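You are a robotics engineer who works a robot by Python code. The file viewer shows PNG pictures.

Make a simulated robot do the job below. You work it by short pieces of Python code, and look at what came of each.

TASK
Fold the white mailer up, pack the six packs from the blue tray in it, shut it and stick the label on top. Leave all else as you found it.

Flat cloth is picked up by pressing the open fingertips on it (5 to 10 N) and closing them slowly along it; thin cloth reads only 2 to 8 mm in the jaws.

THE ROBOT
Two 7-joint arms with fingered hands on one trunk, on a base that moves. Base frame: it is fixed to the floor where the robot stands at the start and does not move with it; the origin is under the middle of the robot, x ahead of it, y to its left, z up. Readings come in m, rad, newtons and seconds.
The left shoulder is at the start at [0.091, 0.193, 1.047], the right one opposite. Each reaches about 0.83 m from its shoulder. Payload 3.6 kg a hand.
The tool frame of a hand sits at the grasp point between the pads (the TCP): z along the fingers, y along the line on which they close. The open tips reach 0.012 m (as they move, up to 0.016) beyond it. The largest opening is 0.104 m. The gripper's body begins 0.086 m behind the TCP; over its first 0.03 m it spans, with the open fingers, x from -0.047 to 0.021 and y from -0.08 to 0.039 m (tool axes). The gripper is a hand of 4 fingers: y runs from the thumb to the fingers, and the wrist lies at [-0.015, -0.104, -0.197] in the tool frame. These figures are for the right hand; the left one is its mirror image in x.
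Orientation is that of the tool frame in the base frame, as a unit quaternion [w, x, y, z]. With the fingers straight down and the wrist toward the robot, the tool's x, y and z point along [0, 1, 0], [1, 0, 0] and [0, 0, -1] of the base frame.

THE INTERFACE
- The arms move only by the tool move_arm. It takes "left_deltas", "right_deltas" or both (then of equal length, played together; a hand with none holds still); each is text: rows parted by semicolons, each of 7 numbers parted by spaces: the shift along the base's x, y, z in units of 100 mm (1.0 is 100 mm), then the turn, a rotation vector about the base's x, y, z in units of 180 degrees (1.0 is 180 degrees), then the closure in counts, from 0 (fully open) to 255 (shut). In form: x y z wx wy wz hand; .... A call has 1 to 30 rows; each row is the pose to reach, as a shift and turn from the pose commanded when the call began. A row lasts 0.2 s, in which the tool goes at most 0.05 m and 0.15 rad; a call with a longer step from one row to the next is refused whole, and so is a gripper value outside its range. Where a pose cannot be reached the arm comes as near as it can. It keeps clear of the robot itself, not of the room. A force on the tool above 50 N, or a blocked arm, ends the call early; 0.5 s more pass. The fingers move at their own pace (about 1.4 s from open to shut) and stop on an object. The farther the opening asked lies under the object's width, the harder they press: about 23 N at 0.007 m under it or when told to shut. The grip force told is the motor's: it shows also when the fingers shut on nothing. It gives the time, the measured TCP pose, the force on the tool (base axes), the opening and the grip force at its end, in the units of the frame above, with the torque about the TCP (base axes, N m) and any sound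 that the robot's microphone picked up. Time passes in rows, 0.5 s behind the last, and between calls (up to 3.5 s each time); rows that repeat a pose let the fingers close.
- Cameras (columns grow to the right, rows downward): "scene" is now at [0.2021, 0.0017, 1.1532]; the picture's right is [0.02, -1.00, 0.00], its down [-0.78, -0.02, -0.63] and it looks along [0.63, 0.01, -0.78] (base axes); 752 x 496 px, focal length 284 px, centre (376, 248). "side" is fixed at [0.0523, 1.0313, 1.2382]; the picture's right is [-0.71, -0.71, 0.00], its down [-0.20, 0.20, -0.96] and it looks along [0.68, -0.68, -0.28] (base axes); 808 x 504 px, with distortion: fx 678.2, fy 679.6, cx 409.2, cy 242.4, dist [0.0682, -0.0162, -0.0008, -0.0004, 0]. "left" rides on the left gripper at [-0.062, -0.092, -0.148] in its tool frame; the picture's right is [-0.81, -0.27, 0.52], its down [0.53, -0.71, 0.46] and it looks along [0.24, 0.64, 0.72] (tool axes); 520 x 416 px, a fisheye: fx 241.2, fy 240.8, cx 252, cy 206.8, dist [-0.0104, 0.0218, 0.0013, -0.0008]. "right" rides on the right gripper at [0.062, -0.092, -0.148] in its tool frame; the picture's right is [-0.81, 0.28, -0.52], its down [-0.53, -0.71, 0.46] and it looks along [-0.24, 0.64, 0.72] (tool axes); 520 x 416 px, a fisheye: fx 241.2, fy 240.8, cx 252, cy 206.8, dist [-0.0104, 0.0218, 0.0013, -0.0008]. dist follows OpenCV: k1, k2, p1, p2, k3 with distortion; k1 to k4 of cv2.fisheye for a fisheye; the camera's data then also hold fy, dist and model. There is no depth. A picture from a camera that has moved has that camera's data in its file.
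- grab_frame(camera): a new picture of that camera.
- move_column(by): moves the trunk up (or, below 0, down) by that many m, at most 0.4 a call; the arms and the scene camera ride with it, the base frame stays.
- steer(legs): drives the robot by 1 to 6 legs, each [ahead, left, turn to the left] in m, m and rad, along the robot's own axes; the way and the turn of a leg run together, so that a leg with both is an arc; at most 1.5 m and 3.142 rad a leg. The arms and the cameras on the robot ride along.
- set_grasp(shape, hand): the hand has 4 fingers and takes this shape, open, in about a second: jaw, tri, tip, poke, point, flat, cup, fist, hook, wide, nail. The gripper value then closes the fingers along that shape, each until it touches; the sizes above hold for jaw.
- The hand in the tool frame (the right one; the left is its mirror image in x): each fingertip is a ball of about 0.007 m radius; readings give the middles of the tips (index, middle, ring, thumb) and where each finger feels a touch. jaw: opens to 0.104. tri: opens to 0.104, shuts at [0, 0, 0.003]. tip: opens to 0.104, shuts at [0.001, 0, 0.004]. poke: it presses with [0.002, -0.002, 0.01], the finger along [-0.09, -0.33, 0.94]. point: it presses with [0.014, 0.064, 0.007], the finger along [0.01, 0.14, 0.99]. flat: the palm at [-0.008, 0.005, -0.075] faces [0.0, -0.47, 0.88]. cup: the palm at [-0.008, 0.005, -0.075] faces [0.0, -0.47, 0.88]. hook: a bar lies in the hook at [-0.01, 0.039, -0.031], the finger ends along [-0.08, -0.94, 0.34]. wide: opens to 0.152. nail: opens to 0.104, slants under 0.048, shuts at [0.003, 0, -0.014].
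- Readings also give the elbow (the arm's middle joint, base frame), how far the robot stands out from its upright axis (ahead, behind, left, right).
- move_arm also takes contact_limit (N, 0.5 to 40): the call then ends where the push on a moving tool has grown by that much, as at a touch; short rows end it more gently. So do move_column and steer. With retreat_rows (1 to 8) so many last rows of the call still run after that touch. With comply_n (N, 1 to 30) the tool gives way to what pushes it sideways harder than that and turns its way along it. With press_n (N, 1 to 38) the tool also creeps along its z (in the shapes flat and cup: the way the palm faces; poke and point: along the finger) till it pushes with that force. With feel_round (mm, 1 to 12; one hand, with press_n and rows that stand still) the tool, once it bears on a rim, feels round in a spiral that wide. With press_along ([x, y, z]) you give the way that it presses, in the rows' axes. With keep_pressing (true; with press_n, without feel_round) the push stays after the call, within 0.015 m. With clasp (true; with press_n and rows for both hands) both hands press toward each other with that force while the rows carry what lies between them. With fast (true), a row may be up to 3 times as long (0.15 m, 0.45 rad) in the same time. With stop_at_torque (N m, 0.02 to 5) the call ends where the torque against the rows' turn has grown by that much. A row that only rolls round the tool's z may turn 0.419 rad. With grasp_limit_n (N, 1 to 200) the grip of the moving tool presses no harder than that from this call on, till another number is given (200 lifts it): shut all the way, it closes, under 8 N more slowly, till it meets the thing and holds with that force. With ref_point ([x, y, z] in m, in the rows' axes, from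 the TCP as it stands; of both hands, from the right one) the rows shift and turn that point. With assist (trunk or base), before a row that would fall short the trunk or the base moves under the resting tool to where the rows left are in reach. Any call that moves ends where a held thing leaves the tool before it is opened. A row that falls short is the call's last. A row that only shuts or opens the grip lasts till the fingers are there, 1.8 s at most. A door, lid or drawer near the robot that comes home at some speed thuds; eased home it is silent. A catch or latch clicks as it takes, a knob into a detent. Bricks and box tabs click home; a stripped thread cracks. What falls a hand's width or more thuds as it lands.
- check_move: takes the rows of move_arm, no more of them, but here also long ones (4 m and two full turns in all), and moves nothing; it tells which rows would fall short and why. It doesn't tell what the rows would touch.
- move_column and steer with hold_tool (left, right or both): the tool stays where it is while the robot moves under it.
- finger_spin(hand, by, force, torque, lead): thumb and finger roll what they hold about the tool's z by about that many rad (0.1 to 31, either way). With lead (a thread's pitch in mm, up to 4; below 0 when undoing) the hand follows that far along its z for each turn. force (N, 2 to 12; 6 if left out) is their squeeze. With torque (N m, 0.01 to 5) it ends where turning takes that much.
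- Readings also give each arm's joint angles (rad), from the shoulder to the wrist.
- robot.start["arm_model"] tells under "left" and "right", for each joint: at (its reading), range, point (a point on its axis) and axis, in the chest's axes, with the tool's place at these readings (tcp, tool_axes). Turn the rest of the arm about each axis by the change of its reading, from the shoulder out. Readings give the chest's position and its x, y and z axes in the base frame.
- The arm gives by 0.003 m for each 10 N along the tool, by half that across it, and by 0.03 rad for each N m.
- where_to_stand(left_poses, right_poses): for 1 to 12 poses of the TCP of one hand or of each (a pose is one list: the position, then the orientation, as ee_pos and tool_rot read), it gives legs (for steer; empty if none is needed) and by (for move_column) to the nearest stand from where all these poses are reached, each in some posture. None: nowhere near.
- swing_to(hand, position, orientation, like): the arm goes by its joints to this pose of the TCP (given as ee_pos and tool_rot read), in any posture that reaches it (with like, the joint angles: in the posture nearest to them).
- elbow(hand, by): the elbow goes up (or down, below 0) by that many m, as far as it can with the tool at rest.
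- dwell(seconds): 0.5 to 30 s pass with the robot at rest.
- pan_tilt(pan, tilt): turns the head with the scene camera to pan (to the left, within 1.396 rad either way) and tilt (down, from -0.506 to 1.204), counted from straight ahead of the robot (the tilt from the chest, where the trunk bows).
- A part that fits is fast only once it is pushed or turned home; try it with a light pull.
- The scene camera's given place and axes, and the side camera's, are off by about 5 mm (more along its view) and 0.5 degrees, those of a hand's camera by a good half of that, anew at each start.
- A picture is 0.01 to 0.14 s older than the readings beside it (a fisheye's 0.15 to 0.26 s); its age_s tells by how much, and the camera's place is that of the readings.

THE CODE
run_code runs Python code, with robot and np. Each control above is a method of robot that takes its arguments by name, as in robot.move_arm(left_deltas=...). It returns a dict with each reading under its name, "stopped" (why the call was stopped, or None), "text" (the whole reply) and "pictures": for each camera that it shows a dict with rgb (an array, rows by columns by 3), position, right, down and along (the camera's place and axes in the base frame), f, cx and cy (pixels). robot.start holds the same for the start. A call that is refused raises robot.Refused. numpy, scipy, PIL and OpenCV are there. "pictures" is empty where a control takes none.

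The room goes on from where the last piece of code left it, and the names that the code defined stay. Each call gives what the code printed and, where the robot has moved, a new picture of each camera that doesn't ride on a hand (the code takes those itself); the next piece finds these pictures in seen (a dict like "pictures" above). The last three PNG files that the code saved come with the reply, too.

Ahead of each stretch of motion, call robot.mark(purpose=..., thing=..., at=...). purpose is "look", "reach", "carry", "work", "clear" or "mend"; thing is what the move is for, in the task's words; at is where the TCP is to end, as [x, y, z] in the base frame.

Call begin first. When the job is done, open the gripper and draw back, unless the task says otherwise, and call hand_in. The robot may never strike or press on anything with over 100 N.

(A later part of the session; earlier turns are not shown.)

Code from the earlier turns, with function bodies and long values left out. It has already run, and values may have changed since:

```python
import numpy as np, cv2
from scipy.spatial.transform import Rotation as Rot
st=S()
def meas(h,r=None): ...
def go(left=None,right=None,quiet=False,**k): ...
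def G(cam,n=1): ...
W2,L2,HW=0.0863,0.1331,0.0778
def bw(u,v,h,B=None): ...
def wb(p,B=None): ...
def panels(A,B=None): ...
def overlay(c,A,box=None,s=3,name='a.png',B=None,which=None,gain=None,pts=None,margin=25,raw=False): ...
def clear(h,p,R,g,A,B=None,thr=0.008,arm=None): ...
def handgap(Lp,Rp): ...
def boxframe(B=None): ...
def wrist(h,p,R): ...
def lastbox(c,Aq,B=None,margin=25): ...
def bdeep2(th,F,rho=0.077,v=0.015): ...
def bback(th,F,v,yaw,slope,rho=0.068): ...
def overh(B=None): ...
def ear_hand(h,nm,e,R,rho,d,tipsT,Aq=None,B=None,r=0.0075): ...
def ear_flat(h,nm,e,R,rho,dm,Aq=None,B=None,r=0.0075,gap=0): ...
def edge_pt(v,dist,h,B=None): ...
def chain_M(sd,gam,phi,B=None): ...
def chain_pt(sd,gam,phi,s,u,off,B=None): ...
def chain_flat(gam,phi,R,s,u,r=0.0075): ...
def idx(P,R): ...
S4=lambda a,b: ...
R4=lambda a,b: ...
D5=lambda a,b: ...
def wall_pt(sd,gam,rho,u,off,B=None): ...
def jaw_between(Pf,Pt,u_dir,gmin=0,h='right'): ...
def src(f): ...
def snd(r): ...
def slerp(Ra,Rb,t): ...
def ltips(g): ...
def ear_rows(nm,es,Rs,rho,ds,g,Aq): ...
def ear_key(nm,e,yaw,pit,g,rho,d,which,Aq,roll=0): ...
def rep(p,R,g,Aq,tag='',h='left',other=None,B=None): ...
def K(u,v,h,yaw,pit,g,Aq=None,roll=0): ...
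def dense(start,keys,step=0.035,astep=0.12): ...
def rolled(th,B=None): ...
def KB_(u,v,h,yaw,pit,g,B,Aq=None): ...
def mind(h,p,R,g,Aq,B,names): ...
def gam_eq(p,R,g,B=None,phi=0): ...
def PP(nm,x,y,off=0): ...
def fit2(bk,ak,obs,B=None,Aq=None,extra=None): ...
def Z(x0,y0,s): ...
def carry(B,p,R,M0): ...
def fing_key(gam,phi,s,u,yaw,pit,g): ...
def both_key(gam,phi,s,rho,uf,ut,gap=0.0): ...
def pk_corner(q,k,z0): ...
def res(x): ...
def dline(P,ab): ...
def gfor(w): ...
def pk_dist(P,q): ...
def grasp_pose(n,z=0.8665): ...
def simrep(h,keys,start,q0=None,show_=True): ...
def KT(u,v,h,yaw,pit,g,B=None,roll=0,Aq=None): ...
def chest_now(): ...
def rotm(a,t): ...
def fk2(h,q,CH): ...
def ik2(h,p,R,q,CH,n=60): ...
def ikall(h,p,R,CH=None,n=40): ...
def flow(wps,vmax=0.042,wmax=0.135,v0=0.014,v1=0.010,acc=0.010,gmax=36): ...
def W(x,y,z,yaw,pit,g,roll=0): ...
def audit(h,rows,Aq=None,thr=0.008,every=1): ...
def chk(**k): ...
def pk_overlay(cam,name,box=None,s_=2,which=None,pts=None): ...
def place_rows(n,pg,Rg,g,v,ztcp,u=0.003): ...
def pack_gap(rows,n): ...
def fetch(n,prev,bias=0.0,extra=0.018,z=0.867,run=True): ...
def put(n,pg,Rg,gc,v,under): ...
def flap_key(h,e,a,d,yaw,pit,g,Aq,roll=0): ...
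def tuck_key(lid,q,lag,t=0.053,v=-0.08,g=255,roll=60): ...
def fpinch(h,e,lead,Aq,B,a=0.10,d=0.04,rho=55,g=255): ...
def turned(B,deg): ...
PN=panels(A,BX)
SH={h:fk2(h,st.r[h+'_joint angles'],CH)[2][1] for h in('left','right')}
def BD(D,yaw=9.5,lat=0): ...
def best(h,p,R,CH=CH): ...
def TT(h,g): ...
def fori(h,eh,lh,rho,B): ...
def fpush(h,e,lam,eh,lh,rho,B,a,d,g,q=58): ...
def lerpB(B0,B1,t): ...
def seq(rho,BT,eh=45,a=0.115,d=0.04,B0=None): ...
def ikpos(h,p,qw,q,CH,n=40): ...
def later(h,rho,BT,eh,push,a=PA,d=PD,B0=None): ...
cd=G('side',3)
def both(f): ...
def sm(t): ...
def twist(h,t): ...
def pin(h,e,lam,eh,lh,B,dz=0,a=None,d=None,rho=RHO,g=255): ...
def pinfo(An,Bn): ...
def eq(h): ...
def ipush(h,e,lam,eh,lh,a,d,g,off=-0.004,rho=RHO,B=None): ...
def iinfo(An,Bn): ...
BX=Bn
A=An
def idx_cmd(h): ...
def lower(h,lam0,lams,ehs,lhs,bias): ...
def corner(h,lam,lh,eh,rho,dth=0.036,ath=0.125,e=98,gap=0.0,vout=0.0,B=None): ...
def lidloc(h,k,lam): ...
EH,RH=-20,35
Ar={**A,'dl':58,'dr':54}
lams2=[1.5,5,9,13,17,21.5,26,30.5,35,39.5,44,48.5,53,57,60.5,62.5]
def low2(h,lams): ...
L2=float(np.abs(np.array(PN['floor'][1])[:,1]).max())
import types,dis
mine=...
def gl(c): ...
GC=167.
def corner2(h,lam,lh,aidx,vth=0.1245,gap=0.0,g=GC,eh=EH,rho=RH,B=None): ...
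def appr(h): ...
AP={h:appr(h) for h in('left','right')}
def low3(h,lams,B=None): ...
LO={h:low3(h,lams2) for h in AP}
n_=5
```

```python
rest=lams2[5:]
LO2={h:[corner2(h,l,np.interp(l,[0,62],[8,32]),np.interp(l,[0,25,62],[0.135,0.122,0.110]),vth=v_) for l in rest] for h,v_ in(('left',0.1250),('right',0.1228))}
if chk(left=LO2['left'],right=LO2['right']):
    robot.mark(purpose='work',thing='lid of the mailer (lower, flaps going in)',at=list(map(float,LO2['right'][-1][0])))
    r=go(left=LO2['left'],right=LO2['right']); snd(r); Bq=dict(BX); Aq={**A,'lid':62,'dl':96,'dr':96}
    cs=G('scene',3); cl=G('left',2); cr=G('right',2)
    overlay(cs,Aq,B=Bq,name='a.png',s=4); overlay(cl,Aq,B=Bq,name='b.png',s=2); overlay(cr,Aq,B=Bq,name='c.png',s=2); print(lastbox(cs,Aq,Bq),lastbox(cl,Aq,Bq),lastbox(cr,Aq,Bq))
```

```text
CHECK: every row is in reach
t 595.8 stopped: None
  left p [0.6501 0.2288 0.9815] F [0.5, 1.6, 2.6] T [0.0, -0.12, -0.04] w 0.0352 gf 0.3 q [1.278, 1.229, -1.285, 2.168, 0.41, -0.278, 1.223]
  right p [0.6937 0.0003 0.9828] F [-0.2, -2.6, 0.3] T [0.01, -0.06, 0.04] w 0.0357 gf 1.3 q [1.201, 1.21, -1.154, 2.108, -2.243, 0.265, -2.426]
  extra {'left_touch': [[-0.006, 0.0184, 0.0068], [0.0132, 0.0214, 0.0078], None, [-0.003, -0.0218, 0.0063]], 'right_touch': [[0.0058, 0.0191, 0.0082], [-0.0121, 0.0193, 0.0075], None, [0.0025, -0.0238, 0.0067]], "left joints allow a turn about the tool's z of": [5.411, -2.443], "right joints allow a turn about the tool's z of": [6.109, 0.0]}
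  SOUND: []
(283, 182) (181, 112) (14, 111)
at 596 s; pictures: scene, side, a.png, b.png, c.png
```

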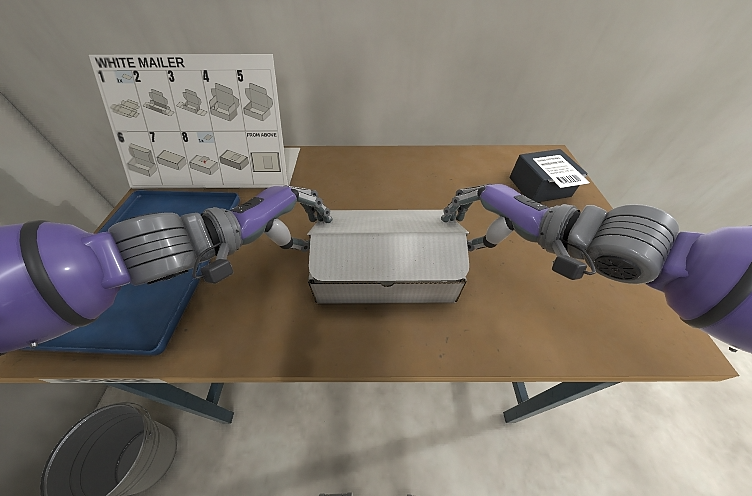

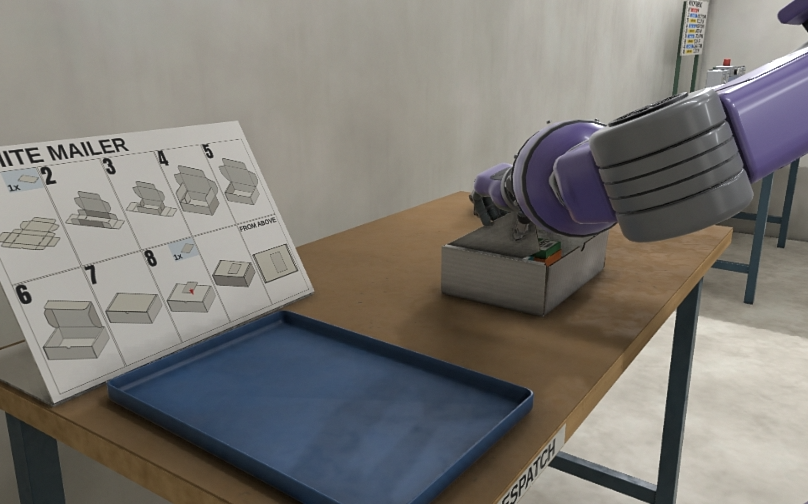

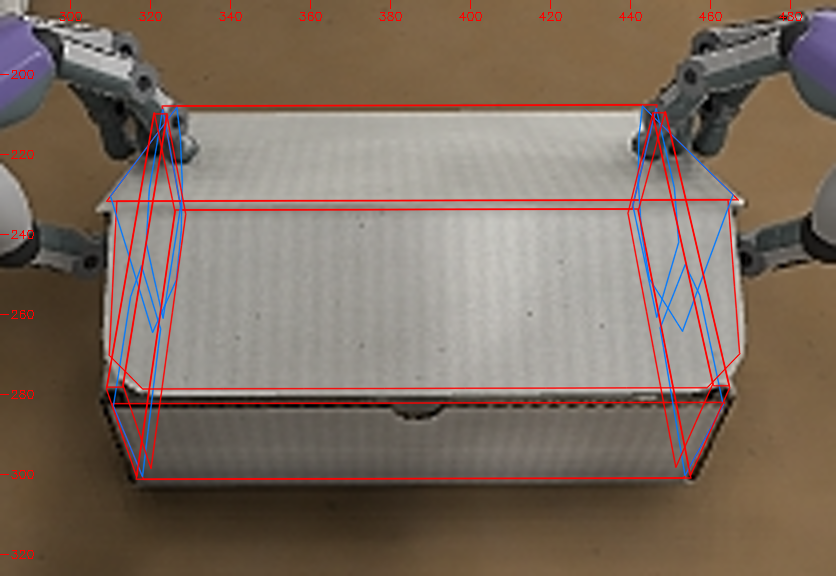

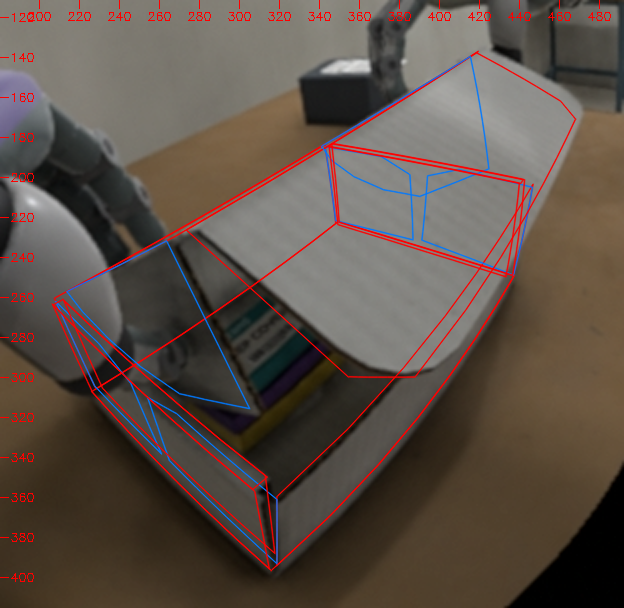

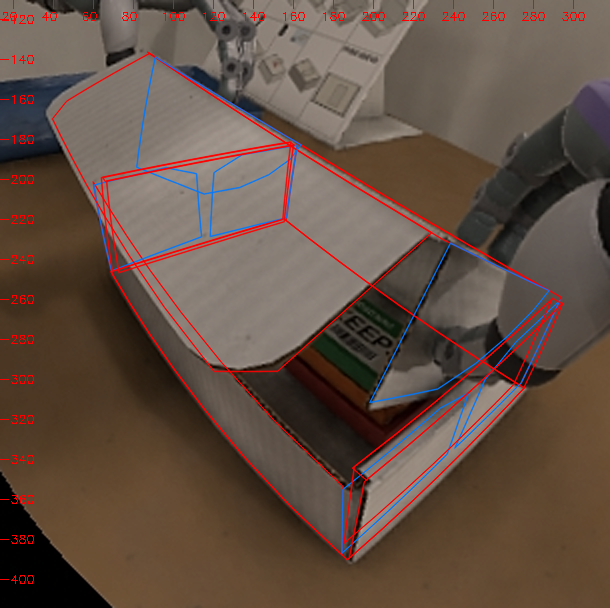

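```python
z4=Z(283,182,4); zl=Z(181,112,2); zr=Z(14,111,2)
obs=[(cs,z4(135,487),PP('floor',-0.0863,0.1331)),(cs,z4(691,484),PP('floor',-0.0863,-0.1331)),(cl,zl(274,575),PP('floor',-0.0863,0.1331)),(cr,zr(355,563),PP('floor',-0.0863,-0.1331)),
(cs,z4(99,207),PP('lid',0.1687,0.1214)),(cs,z4(743,202),PP('lid',0.1687,-0.1214)),(cl,zl(180,232),PP('lid',0.1687,0.1214)),(cr,zr(448,238),PP('lid',0.1687,-0.1214)),
(cl,zl(261,415),PP('dl',0.138,0.069)),(cr,zr(370,408),PP('dr',0.138,-0.069)),(cs,z4(420,395),PP('tuck',0.0726,0))]
Bn,An=fit2(['cx','cy','yaw'],['lid','dl','dr','tuck'],obs,Bq,Aq)
BX=Bn; A=An; yb=BX['yaw']
for h in('left','right'): print(h,[wb(x).round(4).tolist() for x in meas(h)[0]+np.array(st.r[h+'_fingertips'])@meas(h)[1].T],'cmd',[wb(x).round(4).tolist() for x in (st.cmd[h][0]+TT(h,GC)@st.cmd[h][1].T)[[0,3]]])
from scipy.optimize import brentq,fsolve
GT=105.
def tkey(lam,q,v=0.02,t=0.045,eh=-10,rho=12,g=GT,gap=0.0,h='left'):
    P_=panels({**A,'lid':lam,'tuck':q},BX); Pth=(P_['tuck'][0]@[t,v,-0.0085,1])[:3]; M=P_['lid'][0]
    def f(lh):
        R=fori(h,eh,lh,rho,BX); T=TT(h,g)@R.T; return ((Pth+T[:3]-T[3]-M[:3,3])@M[:3,2]).max()+0.0085+gap
    lh=brentq(f,-25,70); R=fori(h,eh,lh,rho,BX); return Pth-R@TT(h,g)[3],R,g,lh
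for lam,q in((62,55),(62,80),(62,107),(73,107)):
    k=tkey(lam,q); print(lam,q,round(k[3],1),lidloc2:=(((k[0]+TT('left',GT)@k[1].T)-panels({**A,'lid':lam},BX)['lid'][0][:3,3])@panels({**A,'lid':lam},BX)['lid'][0][:3,:3]).round(3).tolist(),clear('left',*k[:3],{**A,'lid':lam,'tuck':q},thr=0.008),best('left',k[0],k[1]),round(np.linalg.norm(wrist('left',k[0],k[1])-SH['left']),2))
def holder(h,u,v,hh,rho=20,g=GC):
    def f(x):
        R=fori(h,x[0],x[1],rho,BX); d=boxframe(BX)[:3,:3].T@R@(TT(h,g)[0]-TT(h,g)[3]); return d[1:]
    x=fsolve(f,[5,3]); R=fori(h,x[0],x[1],rho,BX); return bw(u,v,hh)-R@TT(h,g)[0],R,g,x
k=holder('right',0.005,-0.1312,0.0863); print(k[3],clear('right',*k[:3],A,thr=0.010))
overlay(cs,A,name='a.png',s=4); overlay(cl,A,name='b.png',s=2); overlay(cr,A,name='c.png',s=2)
```

```text
{'cx': 0.6874, 'cy': 0.1174, 'yaw': 11.3664} {'lid': 61.5, 'dl': 95.8, 'dr': 94.3, 'tuck': 68.4} res [ 0.3 -0.1  0.4 -0.7  2.1 -0.3 -4.9 -0.   1.7 -0.5 -0.6 -0.5  1.4  1.2 -3.7 -0.5 -2.1 -2.1  0.4 -0.4  1.3 -0.5]
left [[0.0014, 0.1018, 0.1386], [0.0116, 0.1155, 0.1343], [0.0165, 0.1316, 0.1285], [-0.0334, 0.1253, 0.1156]] cmd [[0.0032, 0.1025, 0.1405], [-0.0349, 0.1254, 0.1159]]
right [[0.0006, -0.1007, 0.1406], [0.0099, -0.1136, 0.135], [0.0126, -0.1305, 0.1296], [-0.0372, -0.1253, 0.1151]] cmd [[0.0016, -0.1002, 0.1405], [-0.0369, -0.1224, 0.1159]]
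62 55 6.8 [[0.142, 0.001, -0.01], [0.137, 0.017, -0.009], [0.134, 0.034, -0.011], [0.201, 0.02, 0.032]] index/lid:1 middle/lid:0 ring/lid:2 thumb/tuck:0 [ 2.16  0.64 -1.89  2.32 -2.36  1.19 -1.31] m0.19 0.29
62 80 17.1 [[0.133, 0.001, -0.009], [0.129, 0.017, -0.009], [0.126, 0.034, -0.011], [0.185, 0.02, 0.043]] index/lid:1 middle/lid:0 ring/lid:3 thumb/tuck:0 [ 1.69  0.68 -1.55  2.38  0.42 -1.45  1.62] m0.13 0.28
62 107 19.9 [[0.115, 0.001, -0.009], [0.11, 0.017, -0.009], [0.108, 0.034, -0.012], [0.164, 0.02, 0.046]] index/lid:0 middle/lid:0 ring/lid:3 thumb/tuck:0 [ 2.29  0.5  -2.23  2.34  0.37 -1.2   2.18] m0.18 0.29
73 107 30.9 [[0.115, 0.001, -0.009], [0.11, 0.017, -0.009], [0.108, 0.034, -0.012], [0.164, 0.02, 0.046]] index/lid:0 middle/lid:0 ring/lid:3 thumb/tuck:-0 [ 0.91  0.57 -1.06  2.36 -0.19 -1.38  1.12] m0.15 0.28
[6.9475 1.4482] thumb/efr:1 index/dr:4 thumb/dr:6 index/sr:0 middle/sr:5 thumb/sr:0 index/tr:-0 middle/tr:5 thumb/tr:-0 index/ir:1 thumb/ir:1
at 596 s; pictures: a.png, b.png, c.png
```

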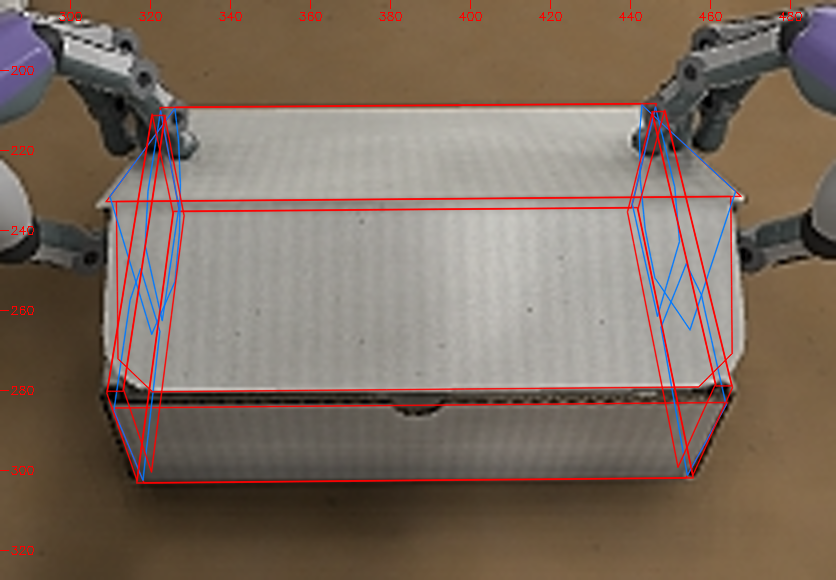

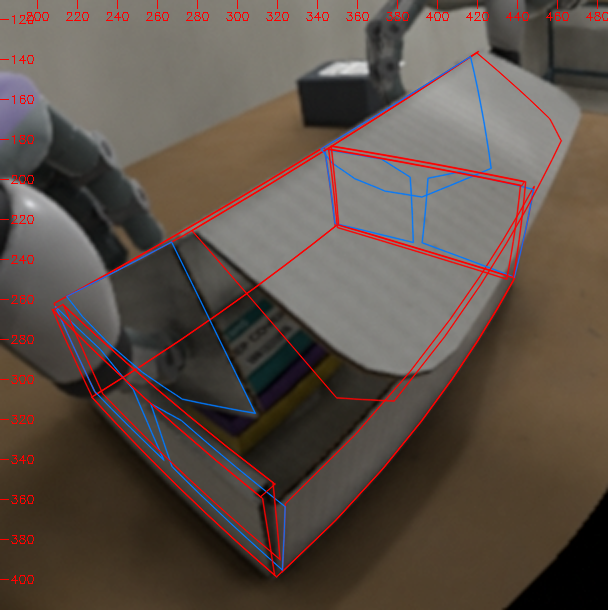

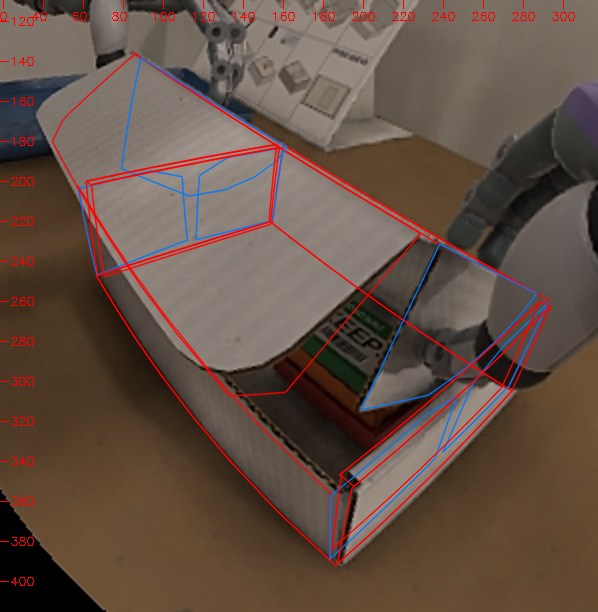

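```python
A['tuck']=55; A['lid']=62; BX['yaw']=11.1; yb=11.1
EHt,RHt,VT=-14,16,0.025
tk=lambda lam,q,**k: tkey(lam,q,v=VT,eh=EHt,rho=RHt,**k)[:3]
p0,R0=st.cmd['left']; k1=tk(62,55); Bb=boxframe(BX)[:3,:3]
def at_th(h,P,R,g): return (P-R@TT(h,g)[3],R,g)
wl=[(p0,R0,GC),at_th('left',bw(-0.045,0.140,0.135),slerp(R0,k1[1],0.2),150),at_th('left',bw(-0.075,0.138,0.166),slerp(R0,k1[1],0.65),120),at_th('left',bw(-0.096,0.095,0.174),slerp(R0,k1[1],0.95),GT),(k1[0]+Bb@[-0.002,0.02,0.011],k1[1],GT),k1]
LA=flow(wl,vmax=0.03,v0=0.01,v1=0.006)
for i,k in enumerate(LA): print('L',i,wb(k[0]).round(3),round(k[2]),clear('left',*k,A,thr=0.008))
p0,R0=st.cmd['right']; kh=holder('right',0.005,-0.1315,0.0863)[:3]
wr=[(p0,R0,GC),at_th('right',bw(-0.038,-0.142,0.122),slerp(R0,kh[1],0.4),GC),at_th('right',bw(-0.042,-0.143,0.113),slerp(R0,kh[1],0.85),GC),(kh[0]+Bb@[0,-0.002,0.010],kh[1],GC),(kh[0]+[0,0,0.002],kh[1],GC)]
RA=flow(wr,vmax=0.02,v0=0.008,v1=0.004)
for i,k in enumerate(RA): print('R',i,wb(k[0]).round(3),round(k[2]),clear('right',*k,A,thr=0.008))
print('gap',handgap(tk(73,107),kh),handgap(k1,(p0,R0,GC)))
FO=[tk(62,q) for q in(62,72,83,93,101,107)]; DN=[tk(l,107) for l in(65,68,71,73)]
chk(left=LA+FO+DN,right=[(p0,R0,GC)]*(len(LA)-len(RA)+3)+RA+[kh]*7)
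```

```text
L 0 [-0.017  0.127  0.14 ] 158 
L 1 [-0.028  0.132  0.159] 139 
L 2 [-0.042  0.129  0.175] 121 
L 3 [-0.053  0.108  0.179] 109 
L 4 [-0.061  0.08   0.18 ] 105 
L 5 [-0.064  0.055  0.175] 105 
L 6 [-0.065  0.036  0.17 ] 105 
L 7 [-0.064  0.023  0.163] 105 index/lid:5 middle/lid:3 ring/lid:6 thumb/tuck:5
L 8 [-0.063  0.016  0.159] 105 index/lid:2 middle/lid:0 ring/lid:2 thumb/tuck:-0
R 0 [-0.015 -0.126  0.131] 167 index/lid:1 middle/lid:1 index/dr:5 middle/dr:1 thumb/dr:4
R 1 [-0.014 -0.136  0.131] 167 index/lid:1 index/dr:1
R 2 [-0.015 -0.14   0.131] 167 index/lid:3 index/dr:3
R 3 [-0.015 -0.143  0.126] 167 index/lid:5 index/dr:5
R 4 [-0.016 -0.145  0.119] 167 
R 5 [-0.019 -0.141  0.106] 167 
R 6 [-0.02  -0.137  0.096] 167 index/dr:5 thumb/dr:7 index/sr:8 thumb/sr:8 index/tr:8 thumb/tr:8
R 7 [-0.02  -0.135  0.09 ] 167 thumb/efr:3 index/dr:4 thumb/dr:6 index/sr:2 middle/sr:6 thumb/sr:2 index/tr:2 middle/tr:6 thumb/tr:2 index/ir:3 thumb/ir:3
gap (np.float64(0.124), 'palm', 'cam') (np.float64(0.093), 'index', 'index')
CHECK: every row is in reach
at 596 s; pictures: scene, side
```

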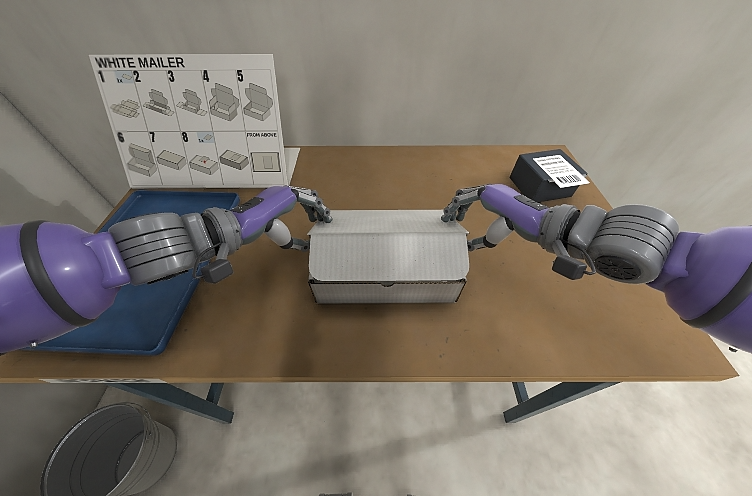

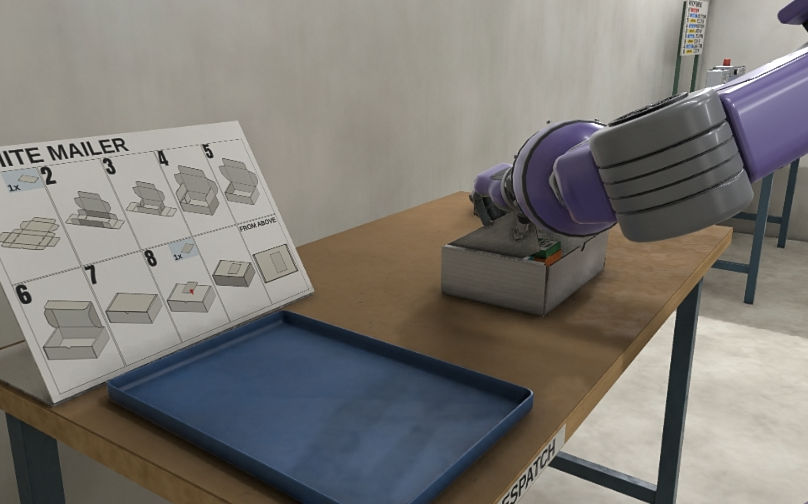

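```python
Lrows=LA+[LA[-1]]*6; Rrows=[RA[0]]*8+RA[1:]
print(len(Lrows),len(Rrows))
robot.mark(purpose='reach',thing='tuck of the mailer lid (left), right wall to steady the box (right)',at=list(map(float,LA[-1][0])))
r=go(left=Lrows,right=Rrows); snd(r); Bq=dict(BX); Aq={**A,'dl':88,'dr':88}
cs=G('scene',3); cl=G('left',2); cr=G('right',2)
tp=[x for h in('left','right') for x in meas(h)[0]+np.array(st.r[h+'_fingertips'])@meas(h)[1].T]
print([wb(x).round(4).tolist() for x in tp])
overlay(cs,Aq,B=Bq,name='a.png',s=4); overlay(cl,Aq,B=Bq,name='b.png',s=2); overlay(cr,Aq,B=Bq,name='c.png',s=3); print(lastbox(cs,Aq,Bq),lastbox(cl,Aq,Bq),lastbox(cr,Aq,Bq))
```

```text
15 15
t 599.4 stopped: None
  left p [0.6226 0.1205 1.0104] F [-2.0, 0.1, 1.7] T [0.01, 0.11, 0.01] w 0.0607 gf 0.1 q [1.714, 0.759, -1.438, 2.33, 0.737, -1.283, 1.484]
  right p [ 0.6941 -0.0211  0.9436] F [0.4, -2.1, 0.5] T [-0.01, 0.03, 0.03] w 0.0342 gf 0.2 q [1.222, 1.018, -1.04, 2.169, -2.412, 1.134, -1.819]
  extra {'left_touch': [None, None, None, [0.0055, -0.0417, 0.0111]], 'right_touch': [None, None, None, [0.0052, -0.0274, 0.0056]], "left joints allow a turn about the tool's z of": [4.189, -1.571], "right joints allow a turn about the tool's z of": [5.411, -0.698]}
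  SOUND: []
[[-0.0289, -0.0003, 0.1596], [-0.0244, 0.0152, 0.1539], [-0.0191, 0.032, 0.1539], [-0.1001, 0.024, 0.1526], [0.0058, -0.1333, 0.0889], [0.0033, -0.1486, 0.0836], [0.0015, -0.1649, 0.0822], [-0.0459, -0.1341, 0.0893]]
(283, 183) (111, 128) (0, 98)
at 599 s; pictures: scene, side, a.png, b.png, c.png
```

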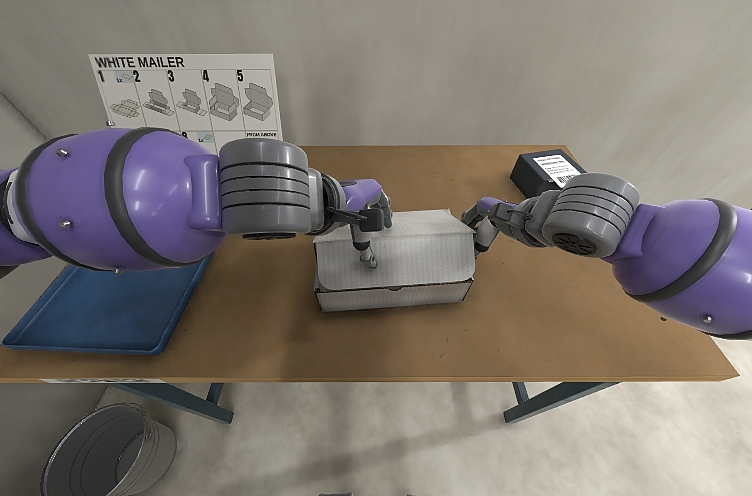

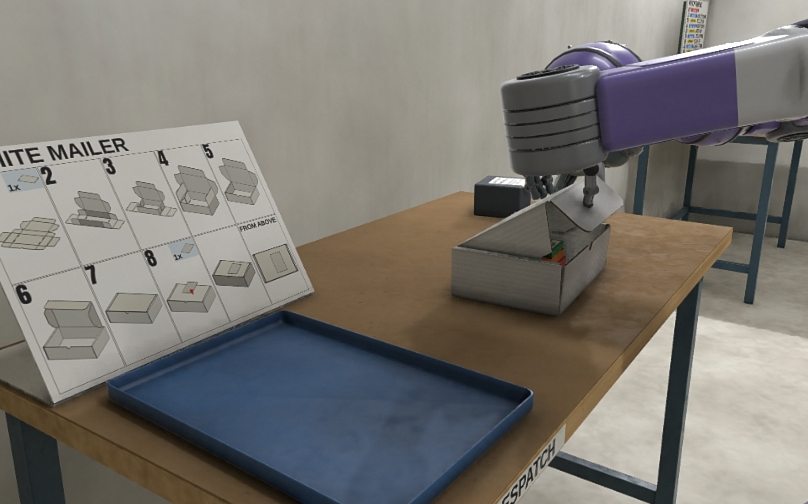

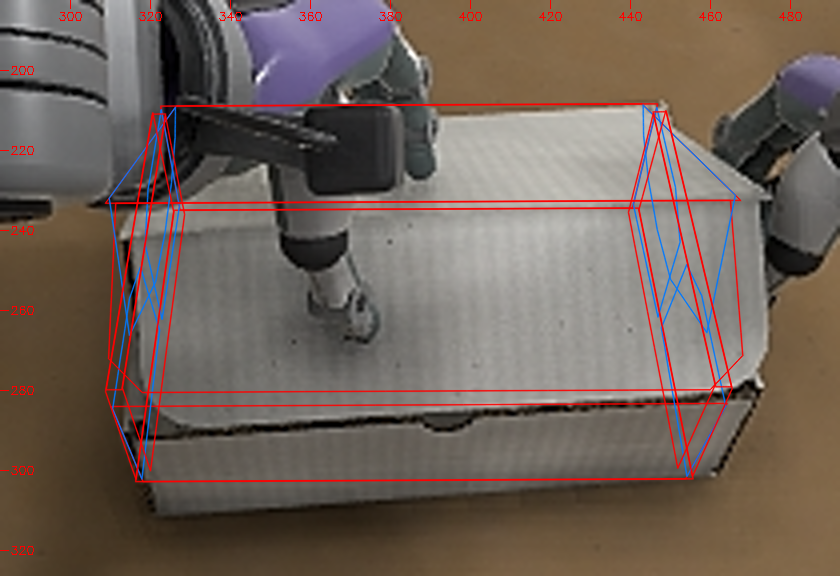

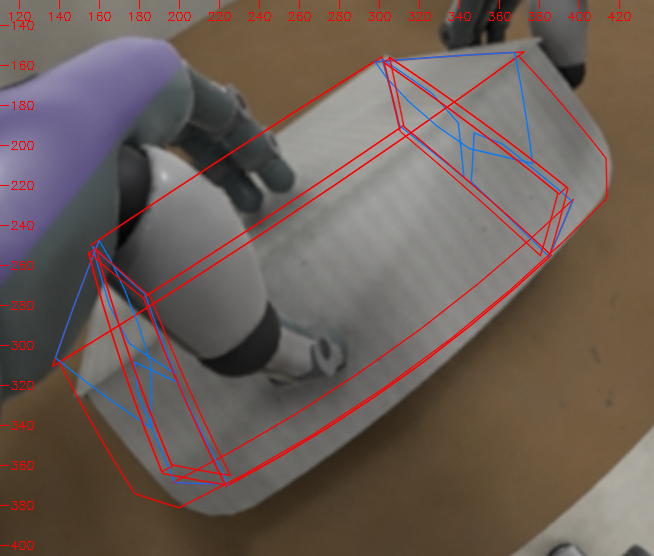

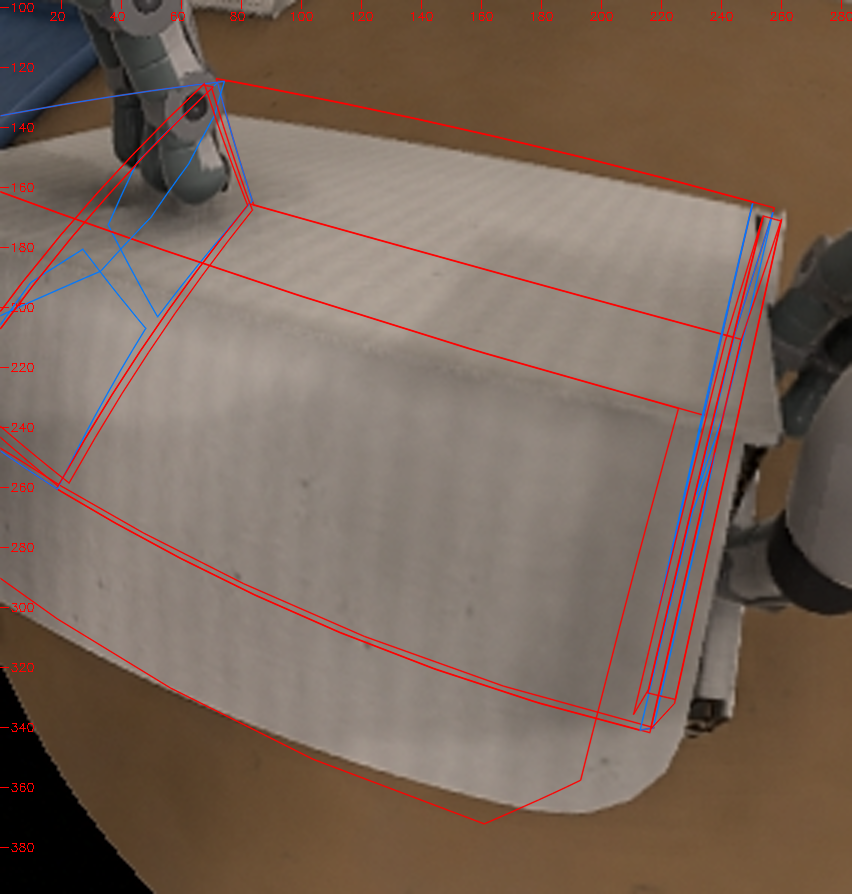

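```python
z4=Z(283,183,4); zl=Z(111,128,2); zr=Z(0,98,3)
obs=[(cs,z4(154,517),PP('floor',-0.0863,0.1331)),(cs,z4(718,476),PP('floor',-0.0863,-0.1331)),
(cs,z4(122,238),PP('lid',0.1687,0.1214)),(cs,z4(770,197),PP('lid',0.1687,-0.1214)),(cl,zl(76,398),PP('lid',0.1687,0.1214)),(cl,zl(538,40),PP('lid',0.1687,-0.1214)),(cr,zr(778,443),PP('lid',0.1687,-0.1214)),
(cr,zr(783,213),lambda B,Aq:bw(0.0863,-0.1346,0.0793,B)),(cr,zr(733,718),lambda B,Aq:bw(-0.0863,-0.1346,0.0793,B))]
Bn,An=fit2(['cx','cy','yaw'],['lid'],obs,Bq,Aq); An['tuck']=60
tp=[x for h in('left','right') for x in meas(h)[0]+np.array(st.r[h+'_fingertips'])@meas(h)[1].T]
print([wb(x,Bn).round(4).tolist() for x in tp])
overlay(cs,An,B=Bn,name='a.png',s=4); overlay(cd,An,B=Bn,name='b.png',s=3) if False else overlay(G('side',3),An,B=Bn,name='b.png',s=4); overlay(cr,An,B=Bn,name='c.png',s=3)
```

```text
{'cx': 0.678, 'cy': 0.1089, 'yaw': 15.6888} {'lid': 61.7} res [ 1.2  1.3  0.4  0.5  1.3  0.9 -0.4  0.6  3.  -1.3  0.1  0.3 -2.3 -3.3  0.3  0.6 -0.1  0.4]
[[-0.0175, 0.0076, 0.1596], [-0.0117, 0.0227, 0.1539], [-0.0051, 0.039, 0.1539], [-0.0865, 0.0375, 0.1526], [0.0065, -0.1277, 0.0889], [0.0028, -0.1428, 0.0836], [-0.0004, -0.1589, 0.0822], [-0.0451, -0.1244, 0.0893]]
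at 599 s; pictures: a.png, b.png, c.png
```

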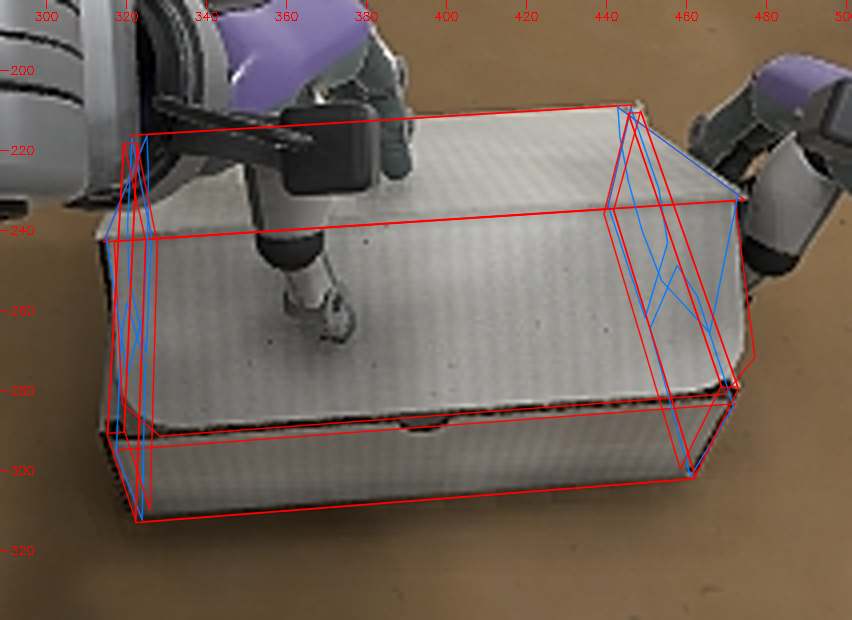

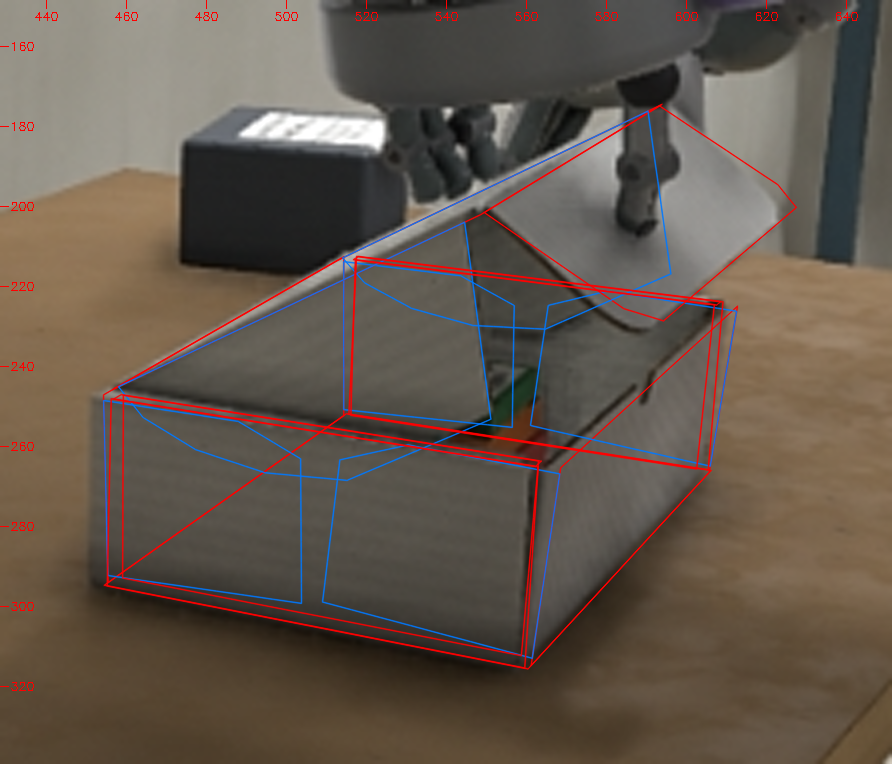

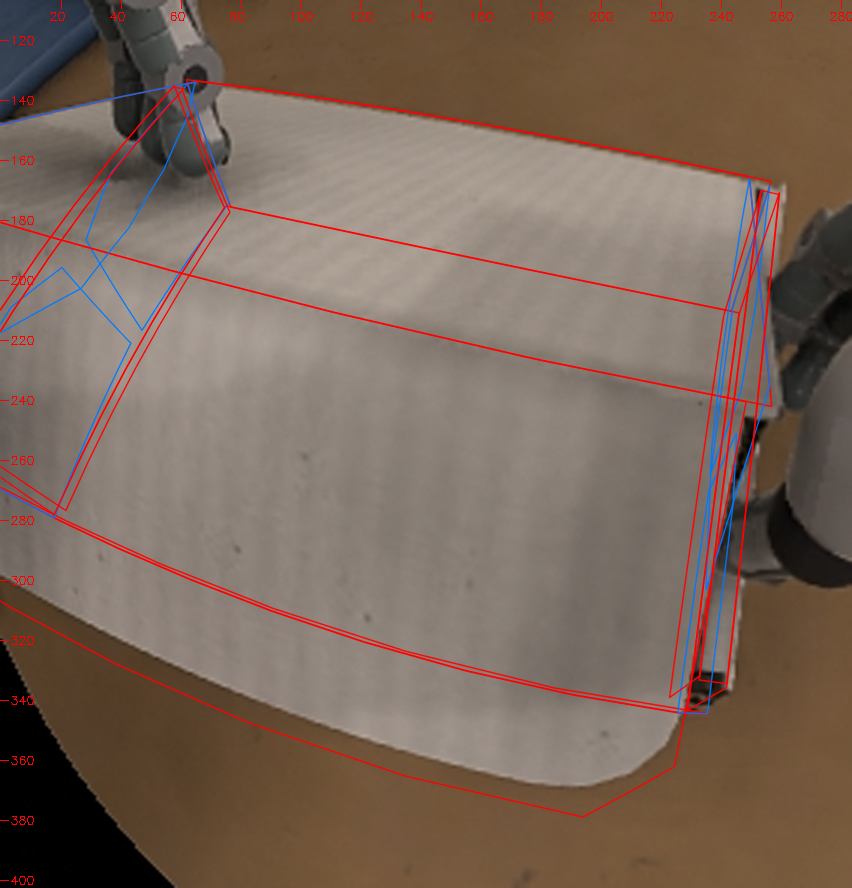

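```python
BX=Bn; A=An; A['tuck']=67; BX['cx']+=0.001; yb=BX['yaw']; Bb=boxframe(BX)[:3,:3]
M=panels(A,BX)['tuck'][0]; print('thumb in tuck frame',((tp[3]-M[:3,3])@M[:3,:3]).round(4))
EHt,VT=-18.5,0.037
tk=lambda lam,q,**k: tkey(lam,q,v=VT,eh=EHt,rho=RHt,**k)[:3]
kh=holder('right',0.005,-0.1315,0.0863)[:3]
Rrows=[(kh[0]+[0,0,dz],kh[1],GC) for dz in(0.003,0.0005,-0.0025,-0.0055)]
FO=[tk(62,q,t=t_) for q,t_ in((73,0.041),(80,0.043),(88,0.045),(96,0.045),(103,0.045),(108,0.045))]; DN=[tk(l,108) for l in(65,68,71,73)]
cur=(*st.cmd['left'],GT); print(np.round(FO[0][0]-cur[0],4),np.degrees(Rot.from_matrix(FO[0][1]@cur[1].T).magnitude()))
if chk(left=[cur]*3+FO+DN,right=Rrows+[Rrows[-1]]*9):
    robot.mark(purpose='work',thing='right wall of the mailer (steady the box)',at=list(map(float,Rrows[-1][0])))
    r=go(right=Rrows)
    print([wb(x).round(4).tolist() for x in meas('right')[0]+np.array(st.r['right_fingertips'])@meas('right')[1].T])
```

```text
thumb in tuck frame [ 0.0339  0.0378 -0.0095]
[-0.0042 -0.003  -0.0075] 4.9620512490732125
CHECK: every row is in reach
t 600.7 stopped: None
  right p [ 0.6977 -0.0271  0.9405] F [-0.1, -2.6, 11.9] T [-0.02, 0.23, 0.06] w 0.0387 gf 0.1 q [1.229, 1.049, -1.042, 2.128, -2.328, 1.047, -1.944]
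  extra {'left_touch': [None, None, None, [0.0048, -0.0395, 0.0109]], 'right_touch': [[0.0043, 0.027, 0.0125], None, None, [-0.0011, -0.0292, 0.01]], "right joints allow a turn about the tool's z of": [5.411, -0.524]}
[[0.0073, -0.1309, 0.0876], [0.0047, -0.1475, 0.0805], [0.0028, -0.1638, 0.0791], [-0.0452, -0.1306, 0.0877]]
at 601 s; pictures: scene, side
```

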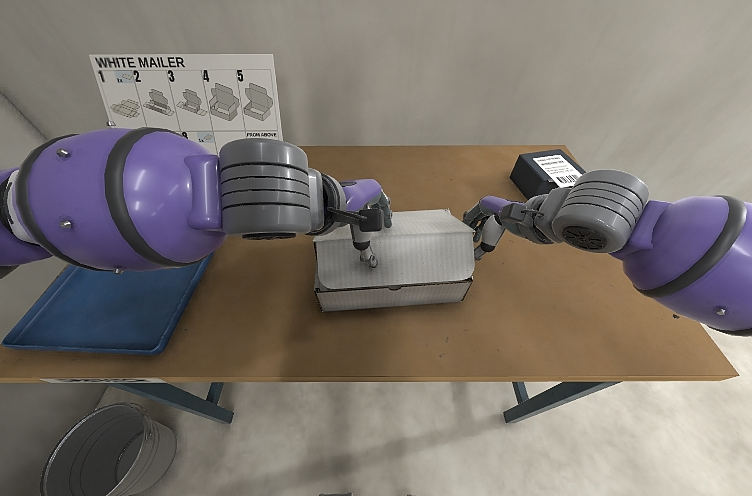

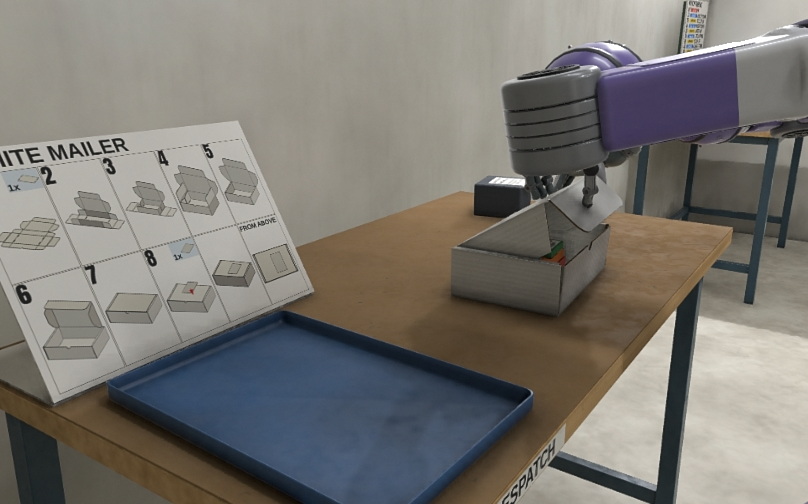

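```python
FO=[tk(62,q,t=t_) for q,t_ in((70,0.038),(75,0.042),(82,0.044),(90,0.044),(97,0.044),(104,0.044),(109,0.044))]
kp=(kh[0]+[0,0,-0.008],kh[1],GC)
robot.mark(purpose='work',thing='tuck of the mailer lid (fold past square)',at=list(map(float,FO[-1][0])))
r=go(left=FO,right=[kp]*len(FO)); snd(r); Bq=dict(BX); Aq={**A,'lid':62,'tuck':104}
cs=G('scene',3); cl=G('left',2); cr=G('right',2); cd=G('side',3)
tp=[x for h in('left','right') for x in meas(h)[0]+np.array(st.r[h+'_fingertips'])@meas(h)[1].T]
print([wb(x).round(4).tolist() for x in tp])
overlay(cs,Aq,B=Bq,name='a.png',s=4); overlay(cd,Aq,B=Bq,name='b.png',s=4); overlay(cr,Aq,B=Bq,name='c.png',s=3); print(lastbox(cs,Aq,Bq),lastbox(cd,Aq,Bq),lastbox(cr,Aq,Bq))
```

```text
t 602.7 stopped: None
  left p [0.6323 0.121  0.9882] F [-4.3, -0.6, 2.5] T [0.0, 0.15, 0.03] w 0.0623 gf 0.0 q [1.62, 0.745, -1.552, 2.377, 0.318, -1.304, 1.545]
  right p [ 0.6963 -0.0253  0.9431] F [-0.8, -2.0, 20.1] T [-0.11, 0.59, 0.09] w 0.0351 gf 0.1 q [1.232, 1.044, -1.042, 2.124, -2.32, 1.051, -1.948]
  extra {'left_touch': [None, None, None, [0.0019, -0.0366, 0.0053]], 'right_touch': [None, None, None, [-0.0029, -0.0285, 0.0122]], "left joints allow a turn about the tool's z of": [1.047, -1.396], "right joints allow a turn about the tool's z of": [5.411, -0.524]}
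  SOUND: []
[[-0.0102, 0.0055, 0.1449], [-0.0032, 0.0207, 0.1408], [0.0033, 0.037, 0.1424], [-0.0777, 0.037, 0.1211], [0.0064, -0.1298, 0.0888], [0.0038, -0.1453, 0.0829], [0.0019, -0.1616, 0.0815], [-0.0451, -0.1297, 0.0893]]
(290, 183) (428, 149) (0, 99)
at 603 s; pictures: scene, side, a.png, b.png, c.png
```

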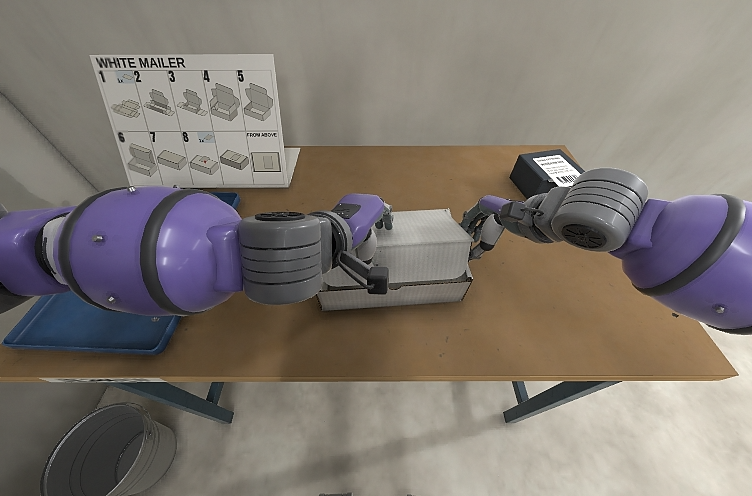

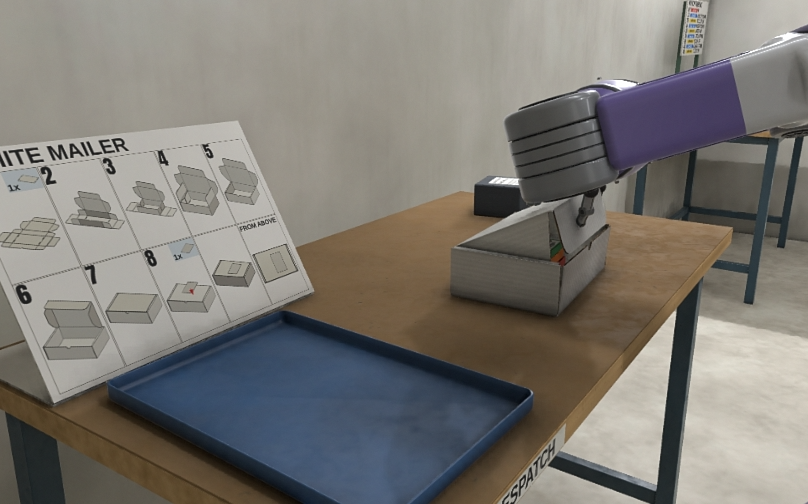

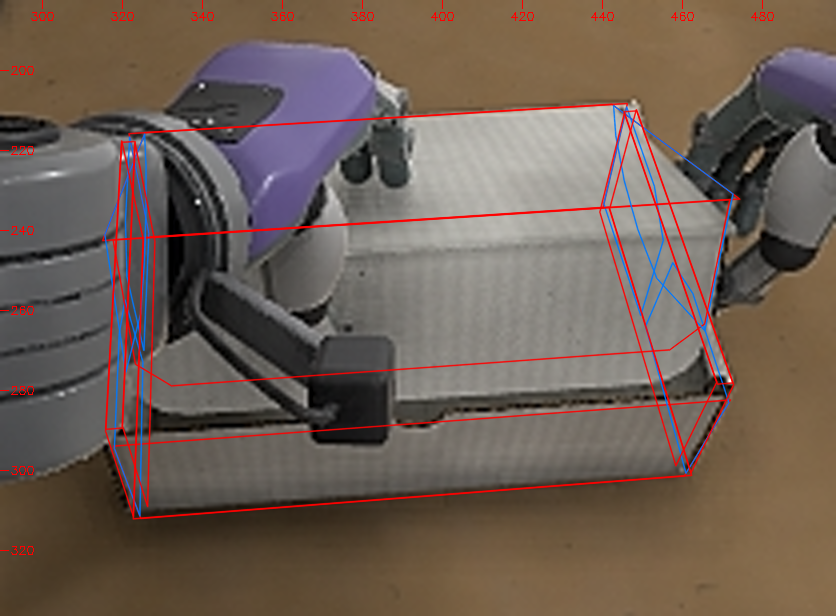

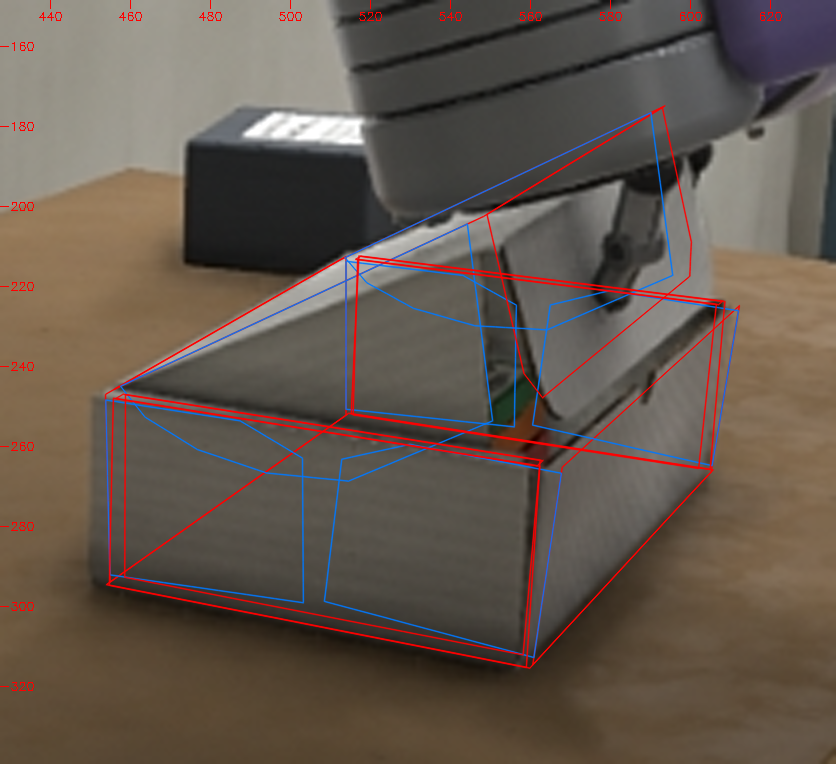

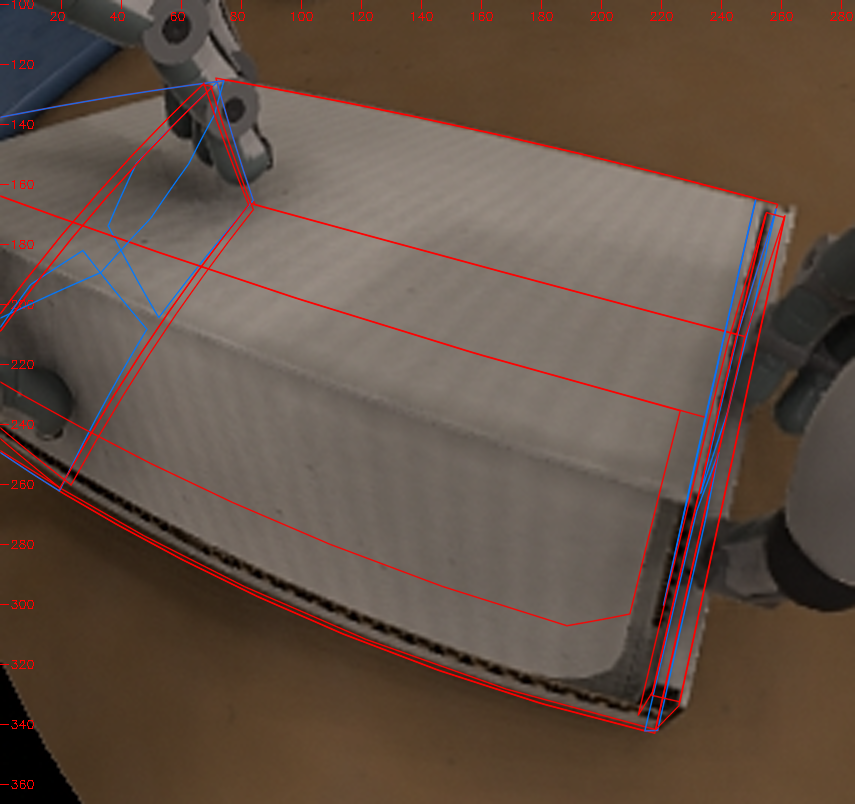

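```python
Aq={**A,'lid':67,'tuck':98}
overlay(cs,Aq,B=Bq,name='a.png',s=4); overlay(cd,Aq,B=Bq,name='b.png',s=5); overlay(cr,Aq,B=Bq,name='c.png',s=3)
P_=panels(Aq,BX); M=P_['tuck'][0]; print('thumb in tuck frame',((tp[3]-M[:3,3])@M[:3,:3]).round(4),'tip',wb((M@[0.0726,0,-0.0015,1])[:3]).round(4),'wall top',wb((P_['f'][0]@[-0.0778,0,0.0015,1])[:3]).round(4))
```

```text
thumb in tuck frame [ 0.0334  0.037  -0.006 ] tip [-0.0854 -0.      0.0824] wall top [-0.0906  0.      0.0777]
at 603 s; pictures: a.png, b.png, c.png
```

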